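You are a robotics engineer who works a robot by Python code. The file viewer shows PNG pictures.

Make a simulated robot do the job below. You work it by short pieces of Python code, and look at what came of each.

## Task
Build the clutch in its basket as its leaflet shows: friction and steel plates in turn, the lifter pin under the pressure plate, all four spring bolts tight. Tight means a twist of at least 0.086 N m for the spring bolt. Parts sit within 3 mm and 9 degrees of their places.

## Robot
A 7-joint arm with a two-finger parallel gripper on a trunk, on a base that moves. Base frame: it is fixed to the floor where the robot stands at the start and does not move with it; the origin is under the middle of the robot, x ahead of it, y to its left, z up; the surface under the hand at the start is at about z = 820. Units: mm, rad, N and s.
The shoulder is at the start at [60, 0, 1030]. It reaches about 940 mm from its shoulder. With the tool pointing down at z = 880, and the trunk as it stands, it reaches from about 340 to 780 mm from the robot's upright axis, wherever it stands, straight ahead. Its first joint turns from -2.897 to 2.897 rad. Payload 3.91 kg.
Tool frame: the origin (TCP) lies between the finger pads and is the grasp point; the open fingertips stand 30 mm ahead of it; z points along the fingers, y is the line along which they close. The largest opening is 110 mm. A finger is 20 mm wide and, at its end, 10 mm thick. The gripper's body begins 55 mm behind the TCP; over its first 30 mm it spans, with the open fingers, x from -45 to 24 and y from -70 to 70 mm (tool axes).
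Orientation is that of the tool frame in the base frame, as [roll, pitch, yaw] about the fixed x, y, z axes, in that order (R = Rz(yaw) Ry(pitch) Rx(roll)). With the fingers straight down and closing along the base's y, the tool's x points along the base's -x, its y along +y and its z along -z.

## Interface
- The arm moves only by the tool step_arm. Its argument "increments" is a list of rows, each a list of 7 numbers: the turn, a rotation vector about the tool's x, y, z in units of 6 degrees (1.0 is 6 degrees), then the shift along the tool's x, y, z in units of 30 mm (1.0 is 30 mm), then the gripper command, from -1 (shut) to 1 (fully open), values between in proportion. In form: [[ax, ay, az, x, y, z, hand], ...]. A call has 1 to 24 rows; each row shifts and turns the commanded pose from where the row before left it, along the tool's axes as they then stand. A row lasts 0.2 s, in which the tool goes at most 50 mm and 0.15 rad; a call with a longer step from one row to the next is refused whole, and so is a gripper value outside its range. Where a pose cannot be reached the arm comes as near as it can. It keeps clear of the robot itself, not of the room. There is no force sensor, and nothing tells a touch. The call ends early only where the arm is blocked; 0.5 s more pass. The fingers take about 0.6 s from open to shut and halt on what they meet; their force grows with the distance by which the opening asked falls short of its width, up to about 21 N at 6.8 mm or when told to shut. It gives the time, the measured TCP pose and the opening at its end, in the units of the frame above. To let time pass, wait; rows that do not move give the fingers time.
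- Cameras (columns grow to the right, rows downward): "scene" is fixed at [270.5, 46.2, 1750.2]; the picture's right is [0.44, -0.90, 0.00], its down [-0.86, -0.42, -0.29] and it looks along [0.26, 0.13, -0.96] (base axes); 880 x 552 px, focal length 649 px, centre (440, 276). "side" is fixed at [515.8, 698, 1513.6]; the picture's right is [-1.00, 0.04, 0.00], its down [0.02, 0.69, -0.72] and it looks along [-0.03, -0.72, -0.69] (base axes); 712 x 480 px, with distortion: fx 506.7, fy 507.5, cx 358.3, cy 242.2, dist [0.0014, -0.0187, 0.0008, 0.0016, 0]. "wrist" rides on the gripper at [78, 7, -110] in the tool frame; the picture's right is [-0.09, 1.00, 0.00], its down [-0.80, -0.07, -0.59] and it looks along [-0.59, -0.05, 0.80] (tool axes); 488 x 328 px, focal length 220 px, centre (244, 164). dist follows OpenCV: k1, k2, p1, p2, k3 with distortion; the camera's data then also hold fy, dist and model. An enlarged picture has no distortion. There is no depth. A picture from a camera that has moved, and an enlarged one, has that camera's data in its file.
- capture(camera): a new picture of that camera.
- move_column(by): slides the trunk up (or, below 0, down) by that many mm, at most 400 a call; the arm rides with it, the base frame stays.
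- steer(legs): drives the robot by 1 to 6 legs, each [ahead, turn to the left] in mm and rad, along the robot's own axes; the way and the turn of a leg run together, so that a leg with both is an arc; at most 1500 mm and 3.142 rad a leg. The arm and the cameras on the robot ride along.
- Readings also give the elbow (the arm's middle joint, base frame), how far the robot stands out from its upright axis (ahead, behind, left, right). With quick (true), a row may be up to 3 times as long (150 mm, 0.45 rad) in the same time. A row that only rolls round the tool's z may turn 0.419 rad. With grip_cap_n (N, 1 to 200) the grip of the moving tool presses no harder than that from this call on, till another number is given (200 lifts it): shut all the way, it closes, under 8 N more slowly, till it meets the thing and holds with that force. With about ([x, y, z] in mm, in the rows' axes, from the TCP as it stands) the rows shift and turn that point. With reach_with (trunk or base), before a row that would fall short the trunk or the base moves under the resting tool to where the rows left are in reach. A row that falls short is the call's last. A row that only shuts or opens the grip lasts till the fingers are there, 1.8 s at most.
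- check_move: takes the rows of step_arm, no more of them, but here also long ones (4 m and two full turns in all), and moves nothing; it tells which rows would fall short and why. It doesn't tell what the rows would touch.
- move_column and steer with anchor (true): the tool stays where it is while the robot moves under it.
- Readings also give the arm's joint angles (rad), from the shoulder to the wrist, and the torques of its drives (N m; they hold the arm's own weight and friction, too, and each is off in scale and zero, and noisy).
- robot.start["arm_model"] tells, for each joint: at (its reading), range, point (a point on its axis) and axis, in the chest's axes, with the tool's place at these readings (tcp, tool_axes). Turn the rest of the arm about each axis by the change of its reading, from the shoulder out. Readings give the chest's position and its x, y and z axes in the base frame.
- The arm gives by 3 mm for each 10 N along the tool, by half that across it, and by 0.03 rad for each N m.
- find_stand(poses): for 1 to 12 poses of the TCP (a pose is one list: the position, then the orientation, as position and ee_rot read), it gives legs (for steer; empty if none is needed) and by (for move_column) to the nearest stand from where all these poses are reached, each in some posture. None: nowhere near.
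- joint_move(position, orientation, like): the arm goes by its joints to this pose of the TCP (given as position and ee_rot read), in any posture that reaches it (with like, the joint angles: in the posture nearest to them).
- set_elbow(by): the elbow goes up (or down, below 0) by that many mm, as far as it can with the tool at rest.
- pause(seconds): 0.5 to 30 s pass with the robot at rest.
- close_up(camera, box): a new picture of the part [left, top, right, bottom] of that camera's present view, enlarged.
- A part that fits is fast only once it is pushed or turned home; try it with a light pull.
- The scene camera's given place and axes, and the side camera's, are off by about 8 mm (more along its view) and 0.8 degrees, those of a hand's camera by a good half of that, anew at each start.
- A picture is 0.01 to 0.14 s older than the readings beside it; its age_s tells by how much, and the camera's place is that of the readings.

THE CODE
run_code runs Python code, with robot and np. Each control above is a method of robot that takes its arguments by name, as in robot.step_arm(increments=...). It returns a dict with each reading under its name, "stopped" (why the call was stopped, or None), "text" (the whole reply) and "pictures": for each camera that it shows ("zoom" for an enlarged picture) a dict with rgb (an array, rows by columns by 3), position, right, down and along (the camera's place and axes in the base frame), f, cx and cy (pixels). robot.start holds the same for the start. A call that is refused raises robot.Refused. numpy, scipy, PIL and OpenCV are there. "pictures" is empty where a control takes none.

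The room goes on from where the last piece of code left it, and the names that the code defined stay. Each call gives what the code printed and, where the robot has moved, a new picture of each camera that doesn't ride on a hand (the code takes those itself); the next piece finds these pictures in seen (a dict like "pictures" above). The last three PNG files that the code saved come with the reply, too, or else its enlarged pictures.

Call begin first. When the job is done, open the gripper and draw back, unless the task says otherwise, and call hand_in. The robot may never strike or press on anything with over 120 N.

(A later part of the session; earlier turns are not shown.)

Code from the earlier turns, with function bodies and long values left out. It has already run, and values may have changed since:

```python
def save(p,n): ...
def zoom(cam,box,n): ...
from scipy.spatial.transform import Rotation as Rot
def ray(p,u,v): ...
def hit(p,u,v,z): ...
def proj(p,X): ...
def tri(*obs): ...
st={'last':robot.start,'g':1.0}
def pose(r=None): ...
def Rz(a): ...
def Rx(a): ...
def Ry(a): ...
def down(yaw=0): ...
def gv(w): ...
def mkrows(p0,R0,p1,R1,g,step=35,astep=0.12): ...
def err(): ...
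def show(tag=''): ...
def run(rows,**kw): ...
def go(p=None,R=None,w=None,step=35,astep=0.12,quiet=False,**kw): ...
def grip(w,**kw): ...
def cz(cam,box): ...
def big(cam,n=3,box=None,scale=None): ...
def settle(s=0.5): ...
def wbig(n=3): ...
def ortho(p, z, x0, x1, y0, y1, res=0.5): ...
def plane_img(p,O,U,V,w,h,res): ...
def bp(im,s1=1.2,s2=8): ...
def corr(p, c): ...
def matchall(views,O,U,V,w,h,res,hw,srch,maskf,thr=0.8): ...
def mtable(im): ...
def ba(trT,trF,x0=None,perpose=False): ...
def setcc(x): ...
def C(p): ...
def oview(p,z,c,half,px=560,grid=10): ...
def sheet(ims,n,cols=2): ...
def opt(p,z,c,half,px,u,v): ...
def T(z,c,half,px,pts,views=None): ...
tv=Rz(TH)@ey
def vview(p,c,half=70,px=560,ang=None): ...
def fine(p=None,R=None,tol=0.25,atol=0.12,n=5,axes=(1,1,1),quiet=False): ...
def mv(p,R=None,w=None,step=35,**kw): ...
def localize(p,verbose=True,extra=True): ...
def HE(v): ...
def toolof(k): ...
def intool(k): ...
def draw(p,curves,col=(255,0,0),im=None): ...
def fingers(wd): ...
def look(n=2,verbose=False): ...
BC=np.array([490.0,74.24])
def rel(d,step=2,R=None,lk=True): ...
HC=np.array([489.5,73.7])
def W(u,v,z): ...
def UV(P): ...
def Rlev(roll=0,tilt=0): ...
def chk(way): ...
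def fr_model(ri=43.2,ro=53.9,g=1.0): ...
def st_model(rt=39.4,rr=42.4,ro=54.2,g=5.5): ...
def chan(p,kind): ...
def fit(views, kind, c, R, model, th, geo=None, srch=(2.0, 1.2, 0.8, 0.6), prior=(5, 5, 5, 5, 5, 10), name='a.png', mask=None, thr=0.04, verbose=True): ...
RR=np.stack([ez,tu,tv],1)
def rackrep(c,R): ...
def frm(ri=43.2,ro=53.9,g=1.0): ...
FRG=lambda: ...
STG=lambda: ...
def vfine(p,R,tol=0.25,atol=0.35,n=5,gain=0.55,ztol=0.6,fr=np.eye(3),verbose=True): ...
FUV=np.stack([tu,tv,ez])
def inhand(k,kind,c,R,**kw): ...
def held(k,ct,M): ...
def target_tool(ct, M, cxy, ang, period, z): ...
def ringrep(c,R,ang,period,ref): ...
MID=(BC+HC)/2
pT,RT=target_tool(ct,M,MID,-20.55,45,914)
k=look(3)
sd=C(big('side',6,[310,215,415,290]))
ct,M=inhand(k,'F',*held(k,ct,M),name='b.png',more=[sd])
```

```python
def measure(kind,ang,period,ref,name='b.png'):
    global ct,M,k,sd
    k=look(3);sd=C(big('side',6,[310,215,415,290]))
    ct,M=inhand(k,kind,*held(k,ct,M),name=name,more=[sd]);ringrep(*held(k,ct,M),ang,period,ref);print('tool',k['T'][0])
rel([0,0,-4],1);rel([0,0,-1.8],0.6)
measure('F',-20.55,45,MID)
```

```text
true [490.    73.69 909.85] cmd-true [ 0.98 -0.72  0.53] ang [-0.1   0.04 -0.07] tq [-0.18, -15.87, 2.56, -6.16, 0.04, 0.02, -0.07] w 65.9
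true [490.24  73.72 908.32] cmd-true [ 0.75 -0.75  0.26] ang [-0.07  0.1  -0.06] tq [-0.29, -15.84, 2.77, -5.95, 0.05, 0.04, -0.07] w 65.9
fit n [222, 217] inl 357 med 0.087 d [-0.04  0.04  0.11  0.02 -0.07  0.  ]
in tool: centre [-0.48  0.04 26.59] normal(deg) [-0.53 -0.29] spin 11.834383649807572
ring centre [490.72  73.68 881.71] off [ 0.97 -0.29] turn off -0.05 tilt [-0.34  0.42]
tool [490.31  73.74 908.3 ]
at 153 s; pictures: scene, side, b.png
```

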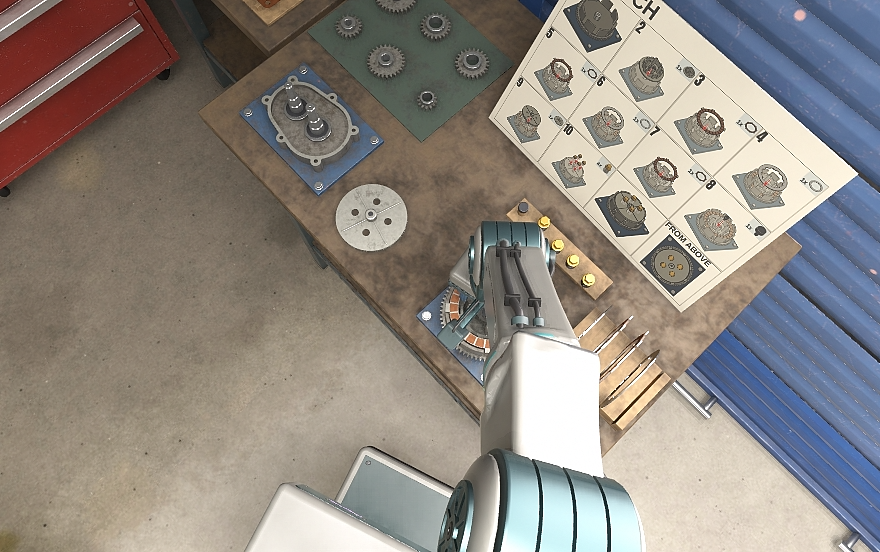

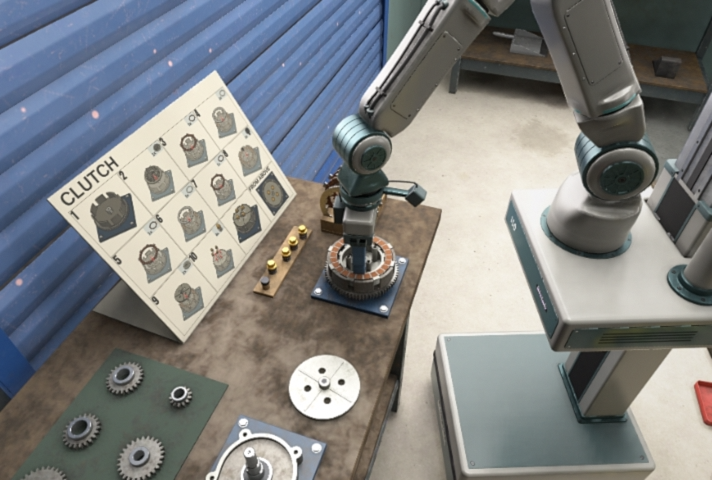

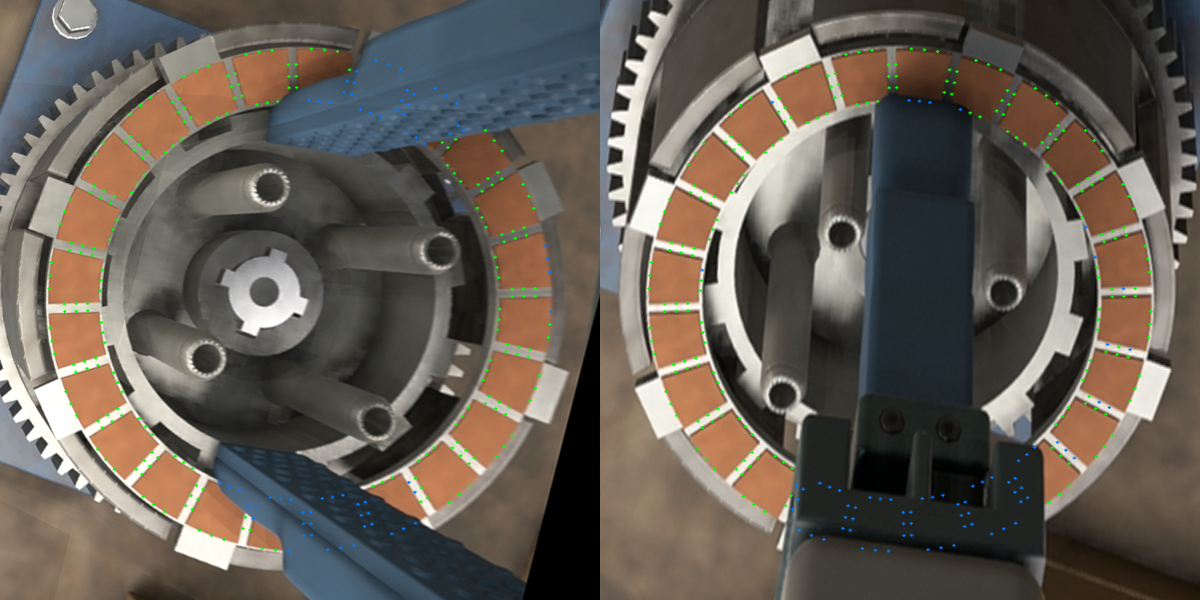

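```python
k=rel([-0.55,0.15,-0.5],0.4)
c_,R_=held(k,ct,M);ringrep(c_,R_,-20.55,45,MID)
if np.abs(c_[:2]-MID).max()<0.55:
    grip(56);settle(1);go(st['p']+[0,0,30],step=8)
    settle();k=look(3);sd=C(big('side',6,[310,215,415,290]))
    sheet([oview(v,862.7,BC,68,600) for v in (k,sd)],'b.png')
```

```text
true [489.86  74.79 908.13] cmd-true [ 0.57 -1.67 -0.05] ang [-0.09  0.1  -0.07] tq [-0.11, -16.03, 2.72, -6.08, 0.02, 0.02, -0.06] w 65.9
ring centre [490.29  74.71 881.54] off [0.54 0.74] turn off -0.06 tilt [-0.37  0.46]
at 157 s; pictures: scene, side, 407_zoom.png, 408_zoom.png
```

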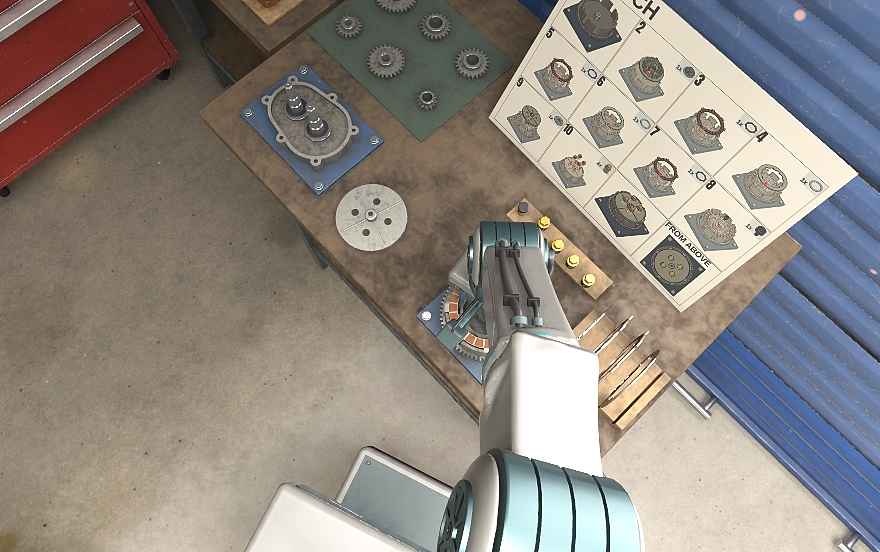

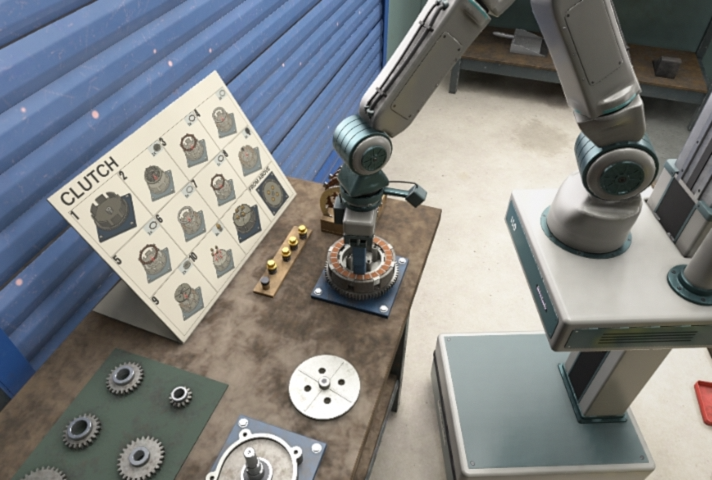

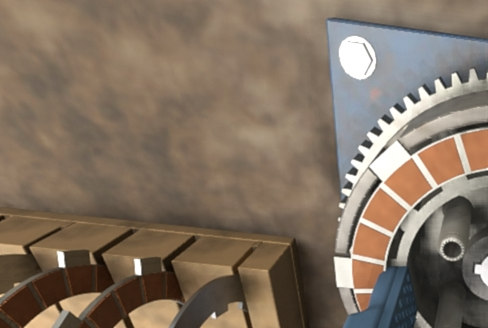

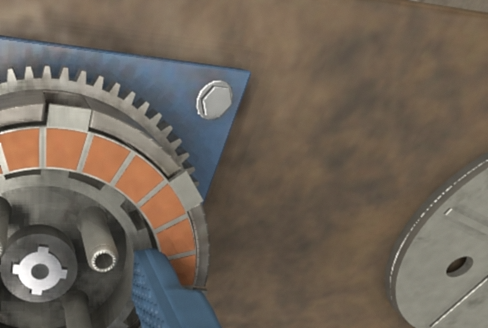

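```python
k=rel([-0.35,-0.12,-0.3],0.4)
c_,R_=held(k,ct,M);ringrep(c_,R_,-20.55,45,MID)
if np.abs(c_[:2]-MID).max()<0.55:
    grip(56);settle(1);go(st['p']+[0,0,30],step=8)
    settle();k=look(3);sd=C(big('side',6,[310,215,415,290]))
    sheet([oview(v,862.7,BC,68,600) for v in (k,sd)],'b.png')
```

```text
true [489.1   74.29 906.92] cmd-true [ 0.98 -1.29  0.86] ang [-0.04  0.14 -0.06] tq [-0.39, -16.18, 2.68, -6.08, 0.05, 0.06, -0.09] w 65.9
ring centre [489.51  74.24 880.33] off [-0.24  0.27] turn off -0.05 tilt [-0.33  0.41]
grip t 162.7 pos [488.5, 73.9, 907.0] err [-1.58  0.9  -0.78] [-0.06  0.18  0.08] w 56.3 q [ 0.19  0.45  0.43  2.05 -0.29  0.7   0.58] stop None
 t 165.0 pos [490.4, 74.6, 939.2] err [0.32 1.6  1.42] [-0.06  0.18  0.08] w 56.3 q [ 0.21  0.39  0.46  2.02 -0.24  0.78  0.55] stop None
at 166 s; pictures: scene, side, b.png
```

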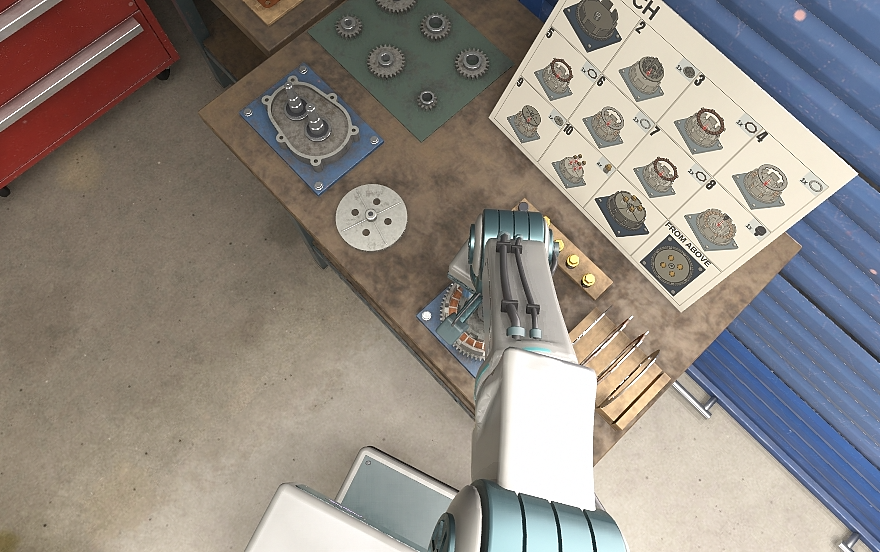

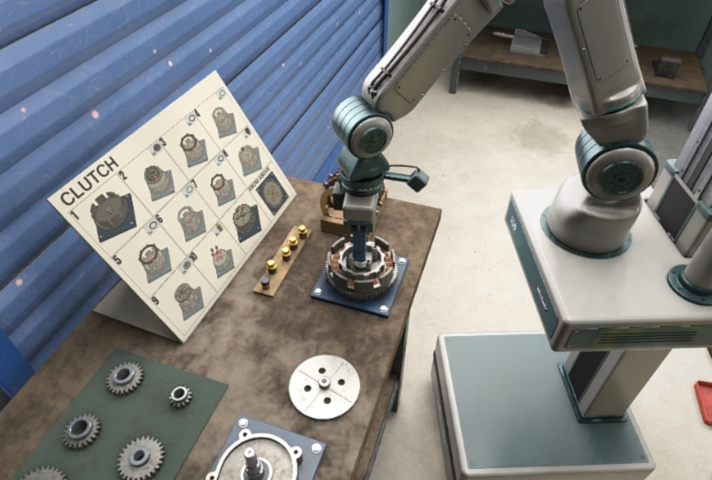

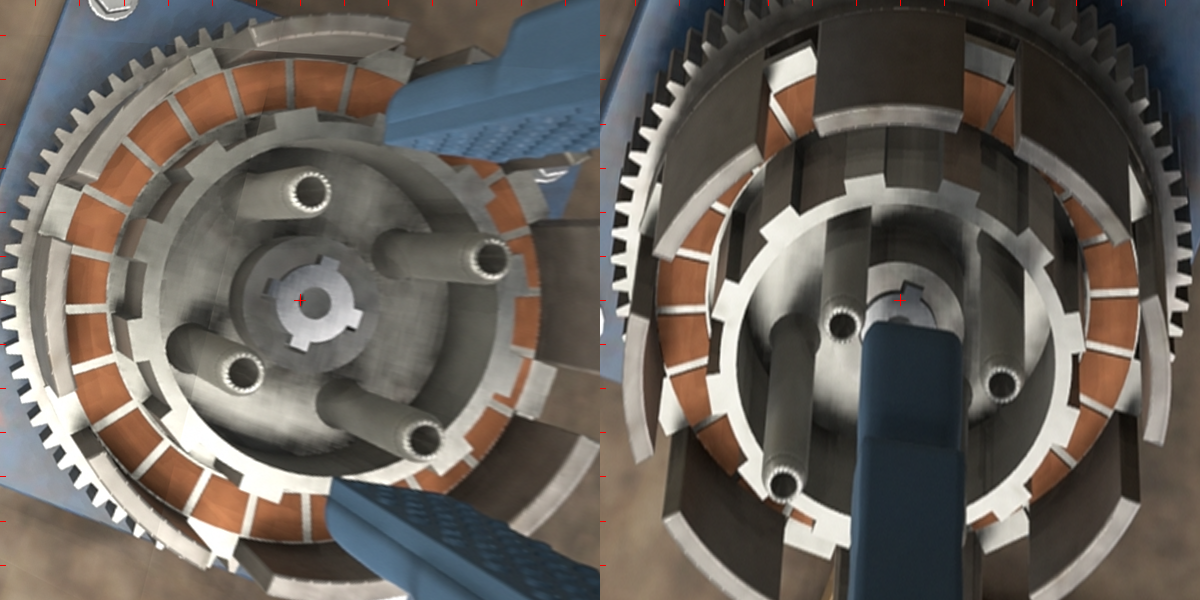

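```python
cF,RF=fit([k,sd],'F',[489.7,74,863],Rz(-20.55),FRG,3.0,name='a.png',srch=(3,2,1.2,0.8,0.6));ringrep(cF,RF,-20.55,45,MID)
def to_rack(roll,z):
    go([*BC,1000],step=30,quiet=True)
    go(W(30,-100,1040),down(-60),quiet=True)
    go(W(68,-270,1040),down(-110.5),quiet=True)
    go(W(69,-290,1000),Rlev(0,45),w=46,quiet=True)
    go(W(69,-290,950),Rlev(roll),quiet=True)
    go(W(69.7,-280,z),Rlev(roll),step=20)
to_rack(0,883)
go(W(69.7,-255,883),step=12)
settle();k=look(3,True);SDr=C(big('side',6,[310,140,410,240]))
c4,R4=fit([k,SDr],'S',W(69.8,-196.2,882.6),RR,STG,2.0,name='b.png',mask=lambda v,P:P[:,2]>858);rackrep(c4,R4)
```

```text
fit n [155, 118] inl 208 med 0.109 d [-0.35  0.13 -1.47 -0.15 -0.15  0.11]
ring centre [489.42  74.25 861.53] off [-0.33  0.28] turn off 0.11 tilt [-0.09  0.19]
 t 175.9 pos [457.0, -213.3, 884.3] err [-0.23 -0.86  1.3 ] [-0.1  -0.03 -0.09] w 46.0 q [1.11 1.06 0.29 1.71 0.92 1.6  0.46] stop None
 t 177.0 pos [463.1, -188.8, 883.3] err [-2.88  0.22  0.3 ] [-0.16  0.01  0.02] w 46.0 q [1.09 1.05 0.3  1.75 0.94 1.55 0.44] stop None
localize n 61 rms 0.093 shift [-0.45 -0.34 -0.28] rot [-0.03  0.04 -0.11]
fit n [84, 41] inl 111 med 0.088 d [ 0.27  0.03 -0.21 -0.19 -0.03 -0.09]
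centre uvz [  69.83 -196.41  882.87] normal [-0.  0.  1.] spin -0.08604802161358517
at 178 s; pictures: scene, side, a.png, b.png
```

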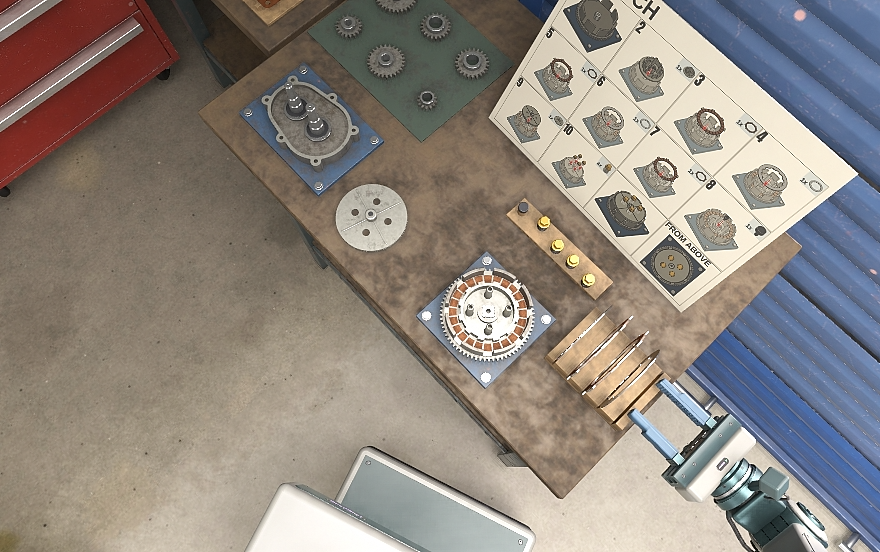

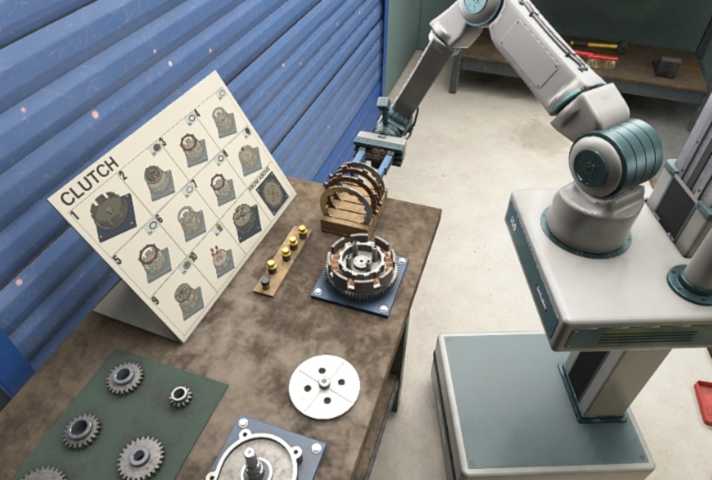

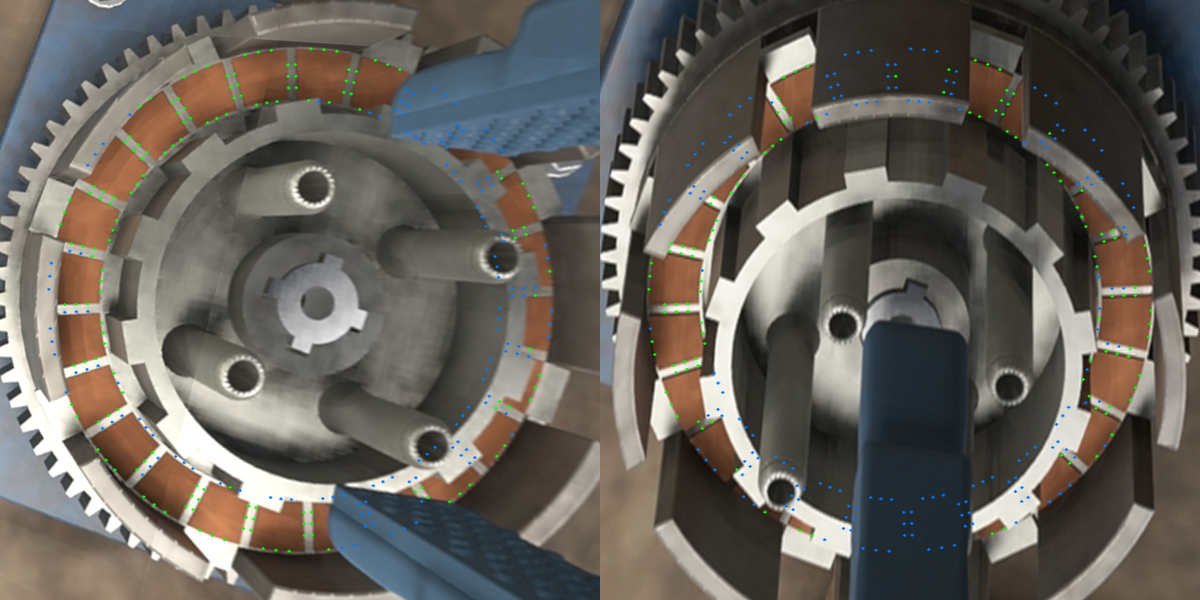

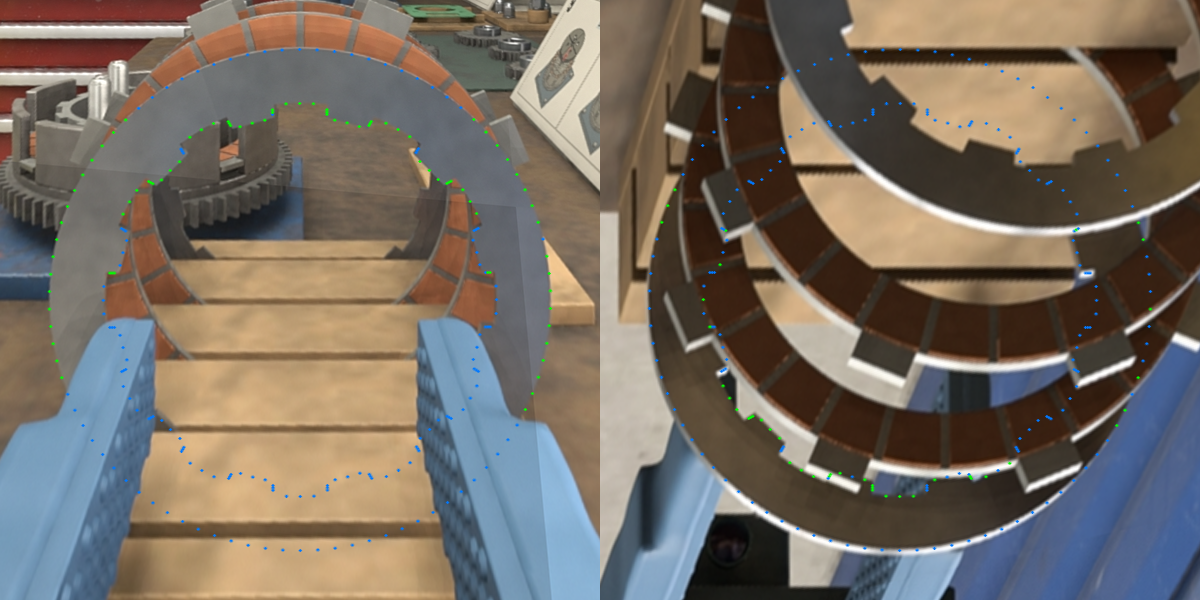

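```python
def hub_model(rd=38.8,rs=42.0,ri=35.0,g=4.35):
    P=[];N=[]
    for a in np.radians(np.arange(0,360,5)):
        e=np.array([np.cos(a),np.sin(a),0]);P.append(ri*e);N.append(-e)
    for j in range(12):
        a0=np.radians(30*j);e0=np.array([np.cos(a0),np.sin(a0),0]);n=np.array([-e0[1],e0[0],0])
        for d in(11,15,19):
            a=a0+np.radians(d);e=np.array([np.cos(a),np.sin(a),0]);P.append(rd*e);N.append(e)
        for d in(-2.5,0,2.5): P.append(rs*e0+d*n);N.append(e0)
        for r in(40,40.5,41): P+=[r*e0+g*n,r*e0-g*n];N+=[n,-n]
    return np.array(P),np.array(N)
def basket_views():
    return C(big('scene',6,[430,255,545,370])),C(big('side',6,[310,215,415,290]))
sc,sd=basket_views()
cH,RH=fit([sc,sd],'S',[*HC,877.1],Rz(-20.4),hub_model,0,geo=[38.8,42,35,4.35,0],name='a.png',srch=(1.2,0.8,0.6,0.5));ringrep(cH,RH,-20.55,30,BC)
def pick(c,Rg,zt,w1,w2):
    u=UV(c);pT=W(u[0],u[1]-zt,u[2])
    go(pT-10*tv,Rg,step=10,quiet=True)
    go(pT,Rg,step=3,quiet=True)
    k=vfine(pT,Rg,tol=np.array([0.7,0.45]),ztol=0.4,fr=FUV,n=8)
    e=FUV@(k['T'][0]-pT)
    if abs(e[1])>0.6 or abs(e[2])>0.6: raise RuntimeError('not aligned')
    grip(w1);grip(w2);settle()
pick(c4,Rlev(0),26.5,53,65)
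k=look(3);ct,M=inhand(k,'S',c4,R4,name='b.png')
```

```text
fit n [114, 101] inl 204 med 0.046 d [ 0.08  0.12  0.2  -0.04 -0.    0.09 39.06 42.07 35.44  4.48  0.  ]
ring centre [489.61  73.79 877.3 ] off [-0.39 -0.45] turn off 0.24 tilt [0.01 0.04]
 v 0 res [-1.13  0.27  0.36] [-0.15 -0.04 -0.06] cmd-true [ 1.13 -0.27 -0.36]
 v 1 res [-1.04  0.32  0.28] [-0.14 -0.04 -0.04] cmd-true [ 1.67 -0.47 -0.48]
 v 2 res [ 0.23 -0.62 -0.16] [-0.14 -0.03 -0.03] cmd-true [ 0.97  0.29 -0.19]
 v 3 res [-0.52  0.04 -0.37] [-0.12 -0.05 -0.05] cmd-true [ 1.6  -0.03  0.11]
grip t 183.8 pos [478.2, -158.2, 883.0] err [-0.15  1.17  0.39] [-0.1   0.02 -0.09] w 52.7 q [1.05 1.04 0.33 1.8  0.99 1.5  0.42] stop None
grip t 189.0 pos [478.2, -158.3, 883.0] err [-0.15  1.07  0.39] [-0.09  0.05 -0.02] w 58.1 q [1.05 1.04 0.33 1.8  0.99 1.5  0.42] stop None
fit n [86] inl 80 med 0.069 d [ 0.33 -0.45 -0.28  0.12  0.31  0.18]
in tool: centre [ 0.71 -0.29 26.24] normal(deg) [0.38 0.05] spin 0.09172050445053738
at 191 s; pictures: scene, side, a.png, b.png
```

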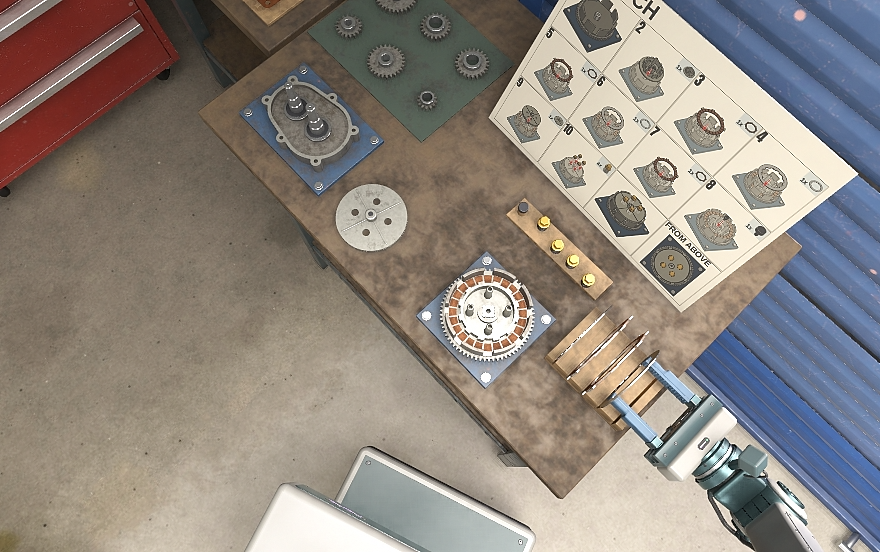

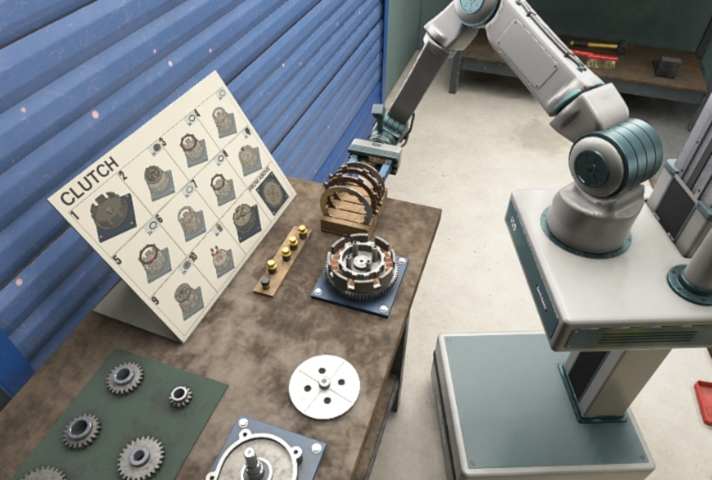

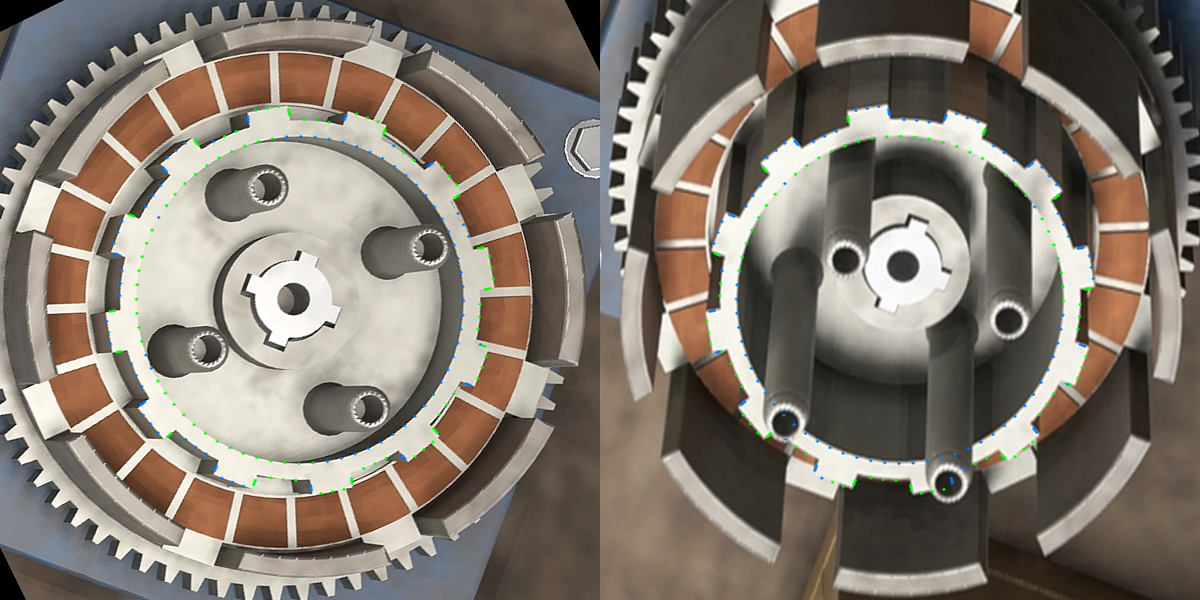

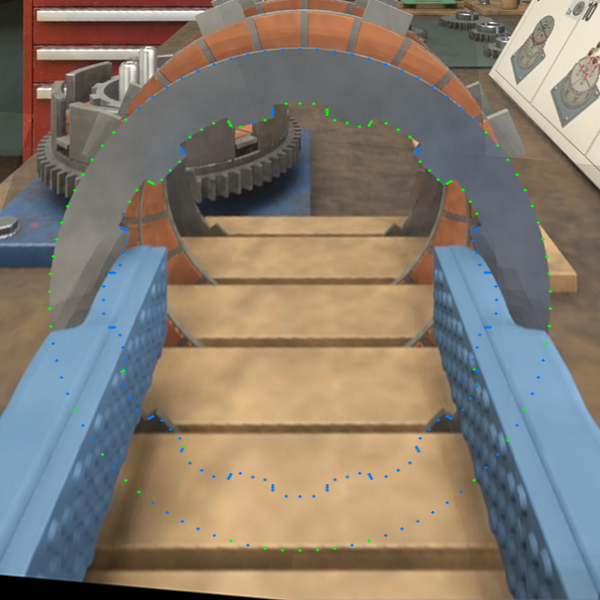

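```python
HC=cH[:2].copy();HA=-20.31
def carry(kind,roll,yaw):
    global ct,M,k
    rel([0,0,10],2,lk=False);k=look(3);ct,M=inhand(k,kind,*held(k,ct,M),name=None)
    go(st['p']+[0,0,30],step=5,quiet=True)
    go([*st['p'][:2],1028],step=20,quiet=True)
    go(W(20,-120,1030),Rlev(roll,45),step=20,astep=0.08,quiet=True)
    k=look(3);ct,M=inhand(k,kind,*held(k,ct,M),name=None)
    go(W(0,0,980),Rlev(roll,90),step=20,astep=0.08,quiet=True)
    go([*BC,940],down(yaw),step=20,astep=0.1)
    settle()
carry('S',0,-20.3)
measure('S',HA,30,HC)
```

```text
fit n [80] inl 71 med 0.081 d [-0.07  0.07 -0.2   0.32 -0.57  0.05]
in tool: centre [ 0.64 -0.22 26.04] normal(deg) [-0.19 -0.26] spin 0.143130661607932
fit n [105] inl 98 med 0.079 d [ 0.07 -0.03  0.03 -0.08  0.6  -0.07]
in tool: centre [ 0.71 -0.26 26.06] normal(deg) [ 0.41 -0.18] spin 0.08007310746486417
 t 212.3 pos [488.8, 75.3, 940.9] err [-1.2   1.06  0.9 ] [-0.17  0.12  0.16] w 58.2 q [ 0.36  0.42  0.65  2.03 -0.35  0.8   0.85] stop None
fit n [108, 100] inl 180 med 0.104 d [-0.21 -0.02  0.27  0.05 -0.43  0.06]
in tool: centre [ 0.5  -0.28 26.33] normal(deg) [-0.02 -0.24] spin 0.13551136706318956
ring centre [488.12  75.72 914.05] off [-1.5   1.93] turn off -0.09 tilt [0.08 0.37]
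tool [488.69  75.87 940.38]
at 216 s; pictures: scene, side, b.png
```

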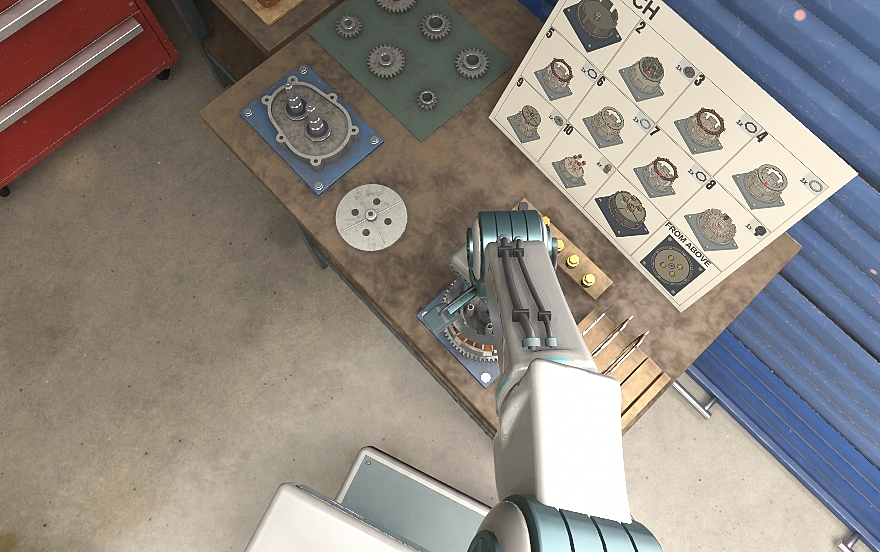

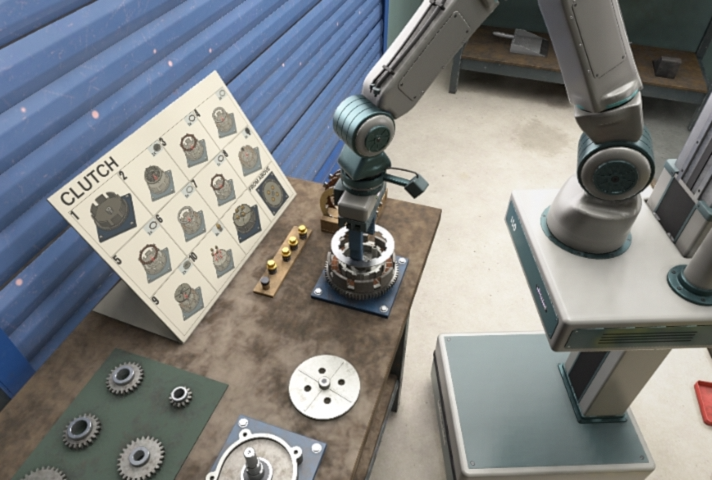

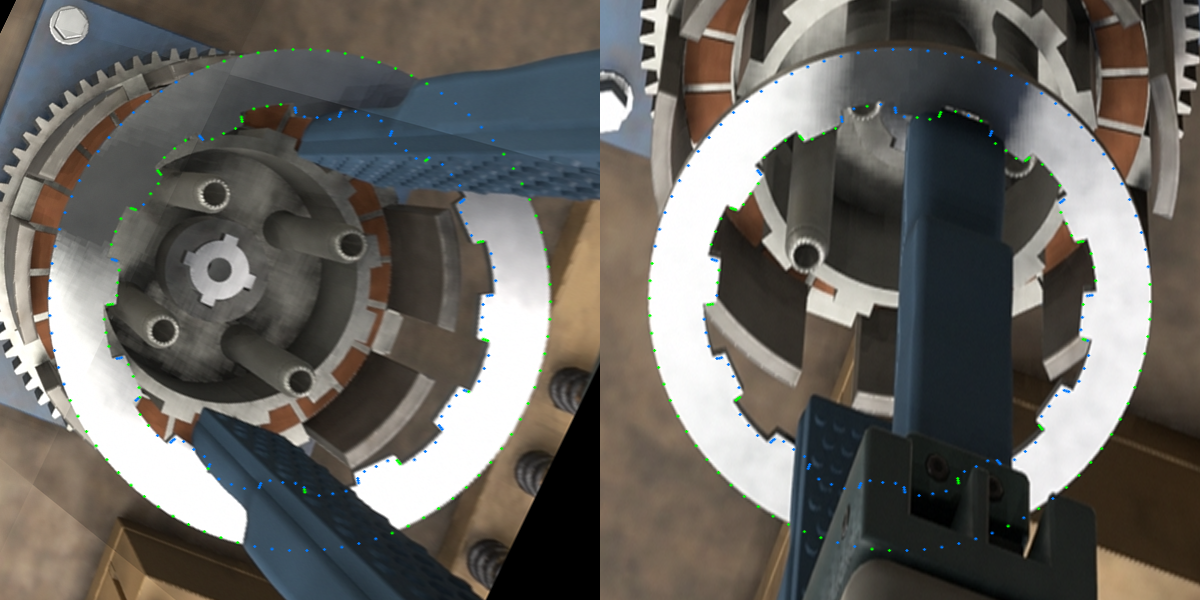

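```python
pT,RT=target_tool(ct,M,HC,HA,30,912)
go(pT+[1.0,-1.0,0.3],RT,step=8,quiet=True)
k=vfine(pT,RT,tol=0.5,atol=0.3)
pT[2]=908.0
rel([0,0,-3.7],1)
k=vfine(pT,RT,tol=0.22,atol=0.3,ztol=0.7,n=10,gain=0.45)
measure('S',HA,30,HC)
```

```text
v 0 res [-0.03  0.4   1.17] [-0.17 -0.01 -0.11] cmd-true [ 1.03 -1.4  -0.87]
 v 1 res [ 0.02  0.47 -0.1 ] [-0.17 -0.02 -0.11] cmd-true [ 0.99 -1.68 -0.25]
true [489.71  73.99 908.14] cmd-true [ 1.49 -1.33 -0.18] ang [-0.16 -0.01 -0.11] tq [-0.23, -15.96, 3.59, -5.97, 0.06, 0.03, -0.09] w 58.2
 v 0 res [-0.47  0.11  0.13] [-0.16 -0.   -0.11] cmd-true [ 1.49 -1.33 -0.17]
 v 1 res [-0.48  0.12  0.14] [-0.16 -0.   -0.11] cmd-true [ 1.7  -1.39 -0.24]
 v 2 res [-0.47  0.13  0.14] [-0.17 -0.01 -0.11] cmd-true [ 1.91 -1.46 -0.31]
 v 3 res [ 0.1  -0.6  -0.31] [-0.16 -0.01 -0.11] cmd-true [ 1.55 -0.78  0.08]
 v 4 res [ 0.12 -0.62 -0.31] [-0.15 -0.   -0.11] cmd-true [ 1.49 -0.49  0.22]
 v 5 res [-0.28  0.35  0.45] [-0.16 -0.03 -0.11] cmd-true [ 1.83 -1.18 -0.4 ]
 v 6 res [0.14 0.6  0.2 ] [-0.16 -0.01 -0.11] cmd-true [ 1.54 -1.59 -0.35]
 v 7 res [0.1  0.62 0.2 ] [-0.17 -0.03 -0.11] cmd-true [ 1.52 -1.88 -0.44]
 v 8 res [-0.28 -0.61 -1.07] [-0.18 -0.03 -0.11] cmd-true [ 1.86 -0.93  0.73]
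 v 9 res [ 0.66 -0.16 -0.17] [-0.16 -0.02 -0.1 ] cmd-true [ 1.04 -1.1   0.32]
 v 10 res [-0.15 -0.55 -0.37] [-0.16 -0.02 -0.11] cmd-true [ 1.56 -0.65  0.6 ]
fit n [102, 91] inl 164 med 0.102 d [ 0.03  0.07  0.03 -0.07 -0.02 -0.06]
in tool: centre [ 0.53 -0.21 26.36] normal(deg) [-0.04 -0.17] spin 0.07230051797620522
ring centre [489.51  73.25 881.25] off [-0.1  -0.53] turn off -0.05 tilt [0.04 0.32]
tool [490.09  73.33 907.61]
at 263 s; pictures: scene, side, b.png
```

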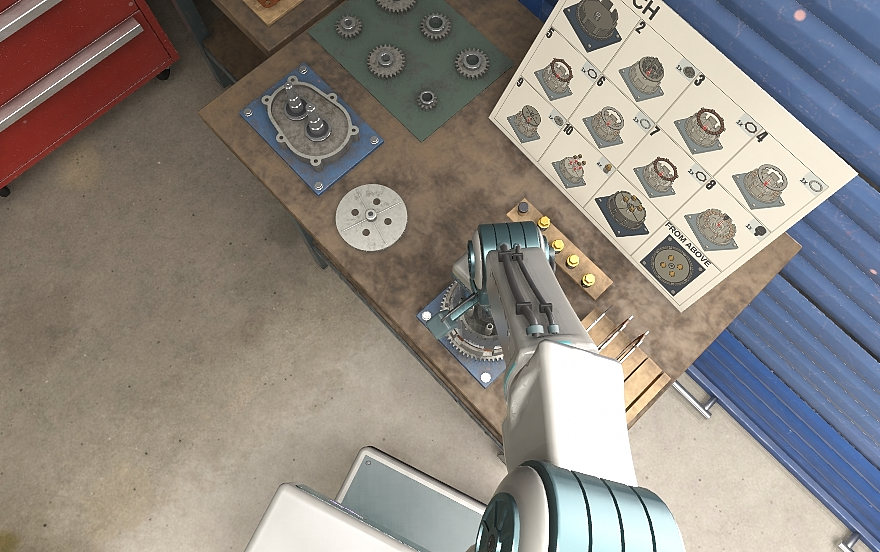

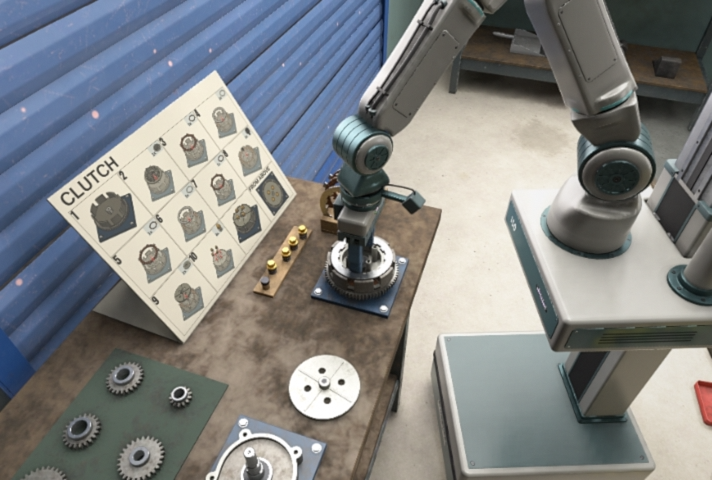

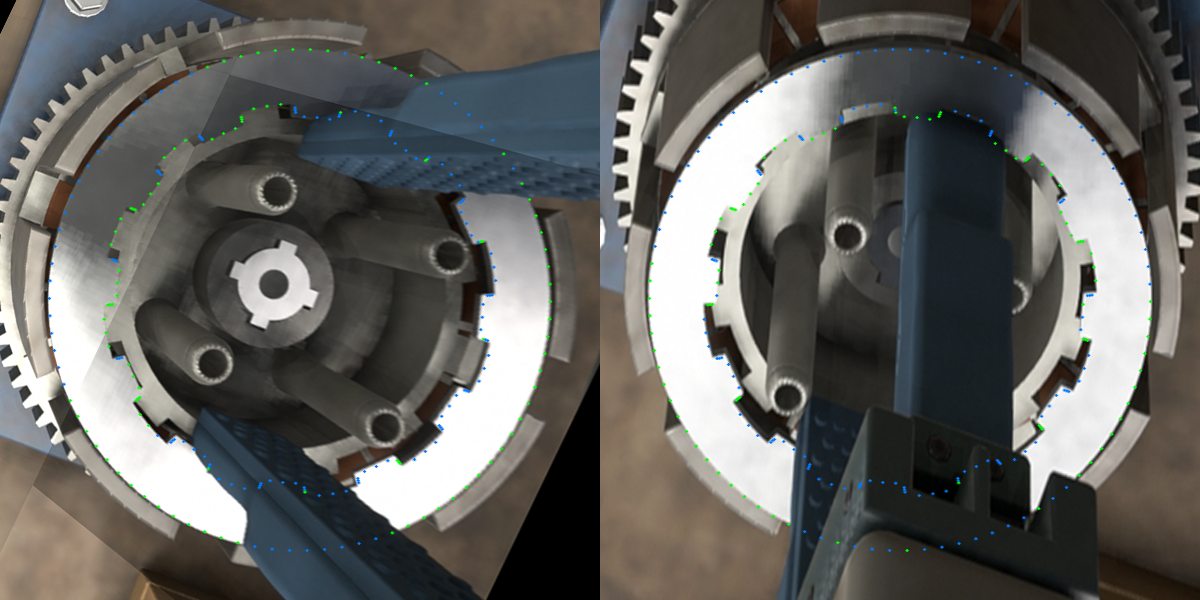

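```python
def approach(p,R,back=(1.2,1.5,4.0),tol=0.22,ztol=0.5,n=6,fr=np.eye(3),gain=0.9,first=True):
    p=np.array(p,float);back=np.array(back,float);cmd=st['p'].copy()
    for i in range(n):
        if i or first:
            rows=mkrows(st['p'],st['R'],cmd+back,st['R'],st['g'],step=2.5)+[[0,0,0,0,0,0,st['g']]]*2+mkrows(cmd+back,st['R'],cmd,st['R'],st['g'],step=1.5)
            if not run(rows): raise RuntimeError('stopped')
            st['p']=cmd.copy()
        settle();k=look();P,Rm=k['T'];e=p-P;ee=fr@e
        print(' a',i,'res',-ee,np.degrees(Rot.from_matrix(Rm@R.T).as_rotvec()),'cmd-true',fr@(cmd-P))
        if np.all(np.abs(ee[:2])<tol) and abs(ee[2])<ztol: k['ok']=True;return k
        if np.linalg.norm(e)>4: break
        cmd=cmd+e*gain
    k['ok']=False;return k
pT,RT=target_tool(ct,M,HC,HA,30,907.8)
k=approach(pT,RT)
if k['ok']:
    measure('S',HA,30,HC)
```

```text
a 0 res [0.32 0.2  0.77] [-0.19 -0.05 -0.04] cmd-true [ 1.08 -1.31 -0.35]
 a 1 res [-0.   -0.02 -0.18] [-0.2  -0.05 -0.05] cmd-true [ 1.12 -1.27 -0.09]
fit n [104, 93] inl 160 med 0.097 d [-0.01 -0.01  0.01  0.02  0.03  0.04]
in tool: centre [ 0.52 -0.22 26.38] normal(deg) [-0.01 -0.19] spin 0.11219927642790829
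ring centre [489.68  73.62 881.24] off [ 0.06 -0.17] turn off -0.09 tilt [0.05 0.35]
tool [490.24  73.73 907.62]
at 276 s; pictures: scene, side, b.png
```

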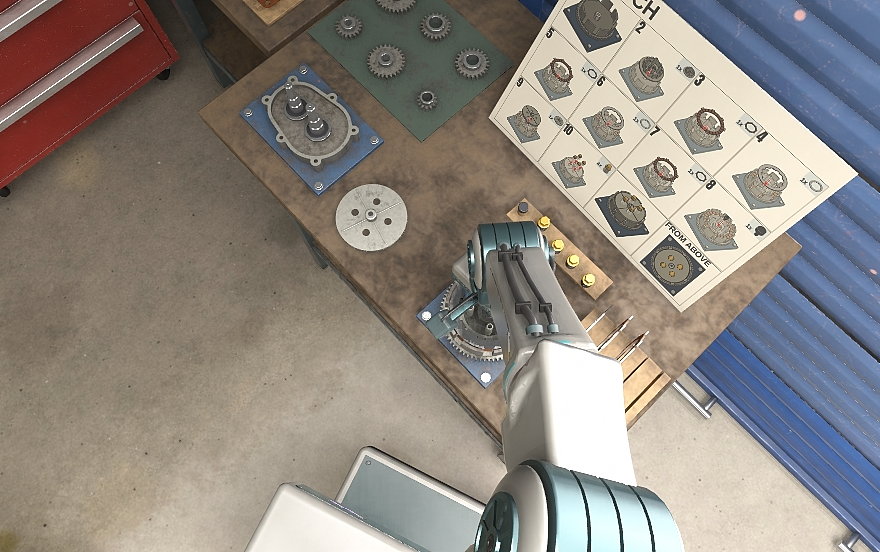

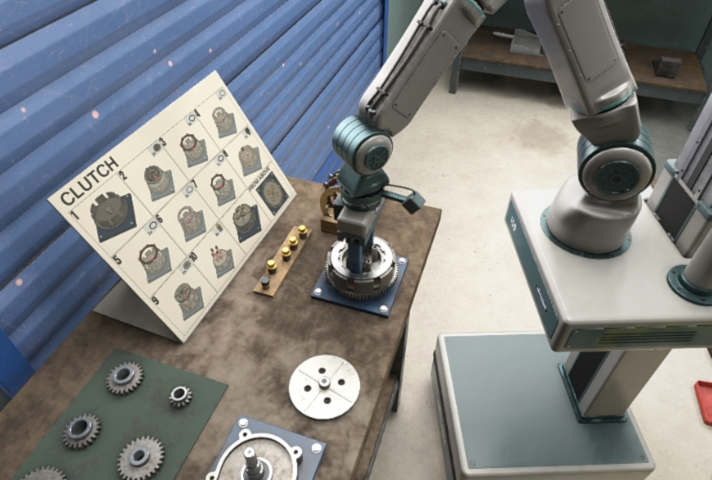

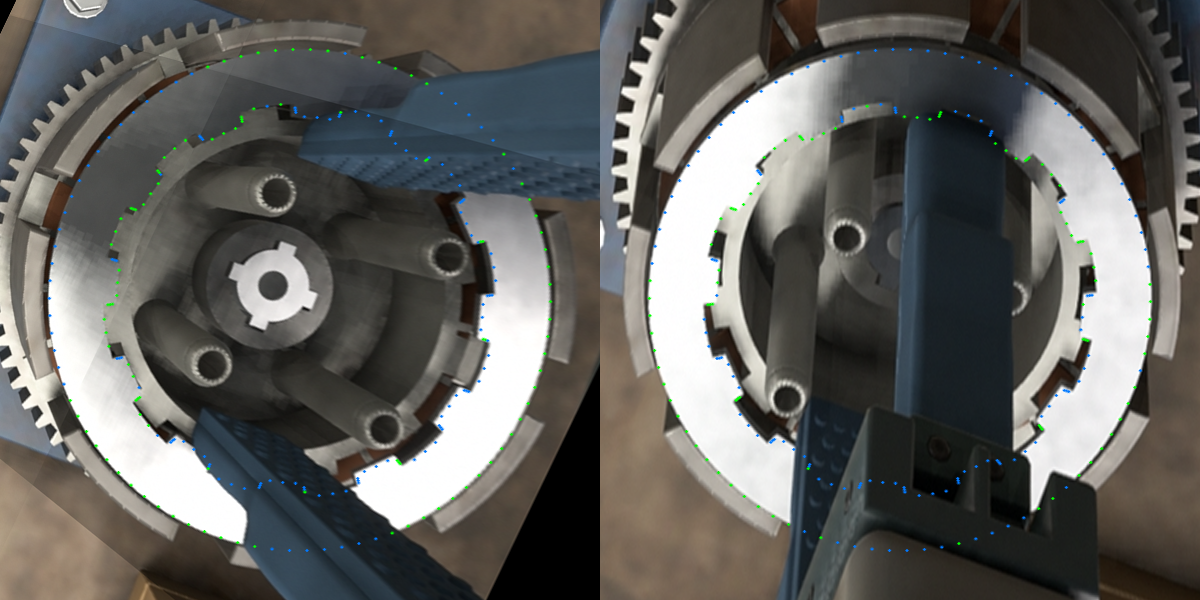

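```python
grip(48);settle(1);go(st['p']+[0,0,30],step=8)
settle();k=look(3);sd=C(big('side',6,[310,215,415,290]))
sheet([oview(v,865,BC,68,600) for v in (k,sd)],'b.png')
```

```text
grip t 278.9 pos [491.2, 72.7, 907.3] err [-0.1   0.19 -0.23] [-0.27  0.04 -0.14] w 48.1 q [ 0.32  0.48  0.59  2.05 -0.41  0.73  0.89] stop None
 t 281.2 pos [490.6, 72.8, 937.1] err [-0.7   0.29 -0.43] [-0.27  0.04 -0.14] w 48.1 q [ 0.35  0.43  0.62  2.03 -0.35  0.79  0.84] stop None
at 282 s; pictures: scene, side, b.png
```

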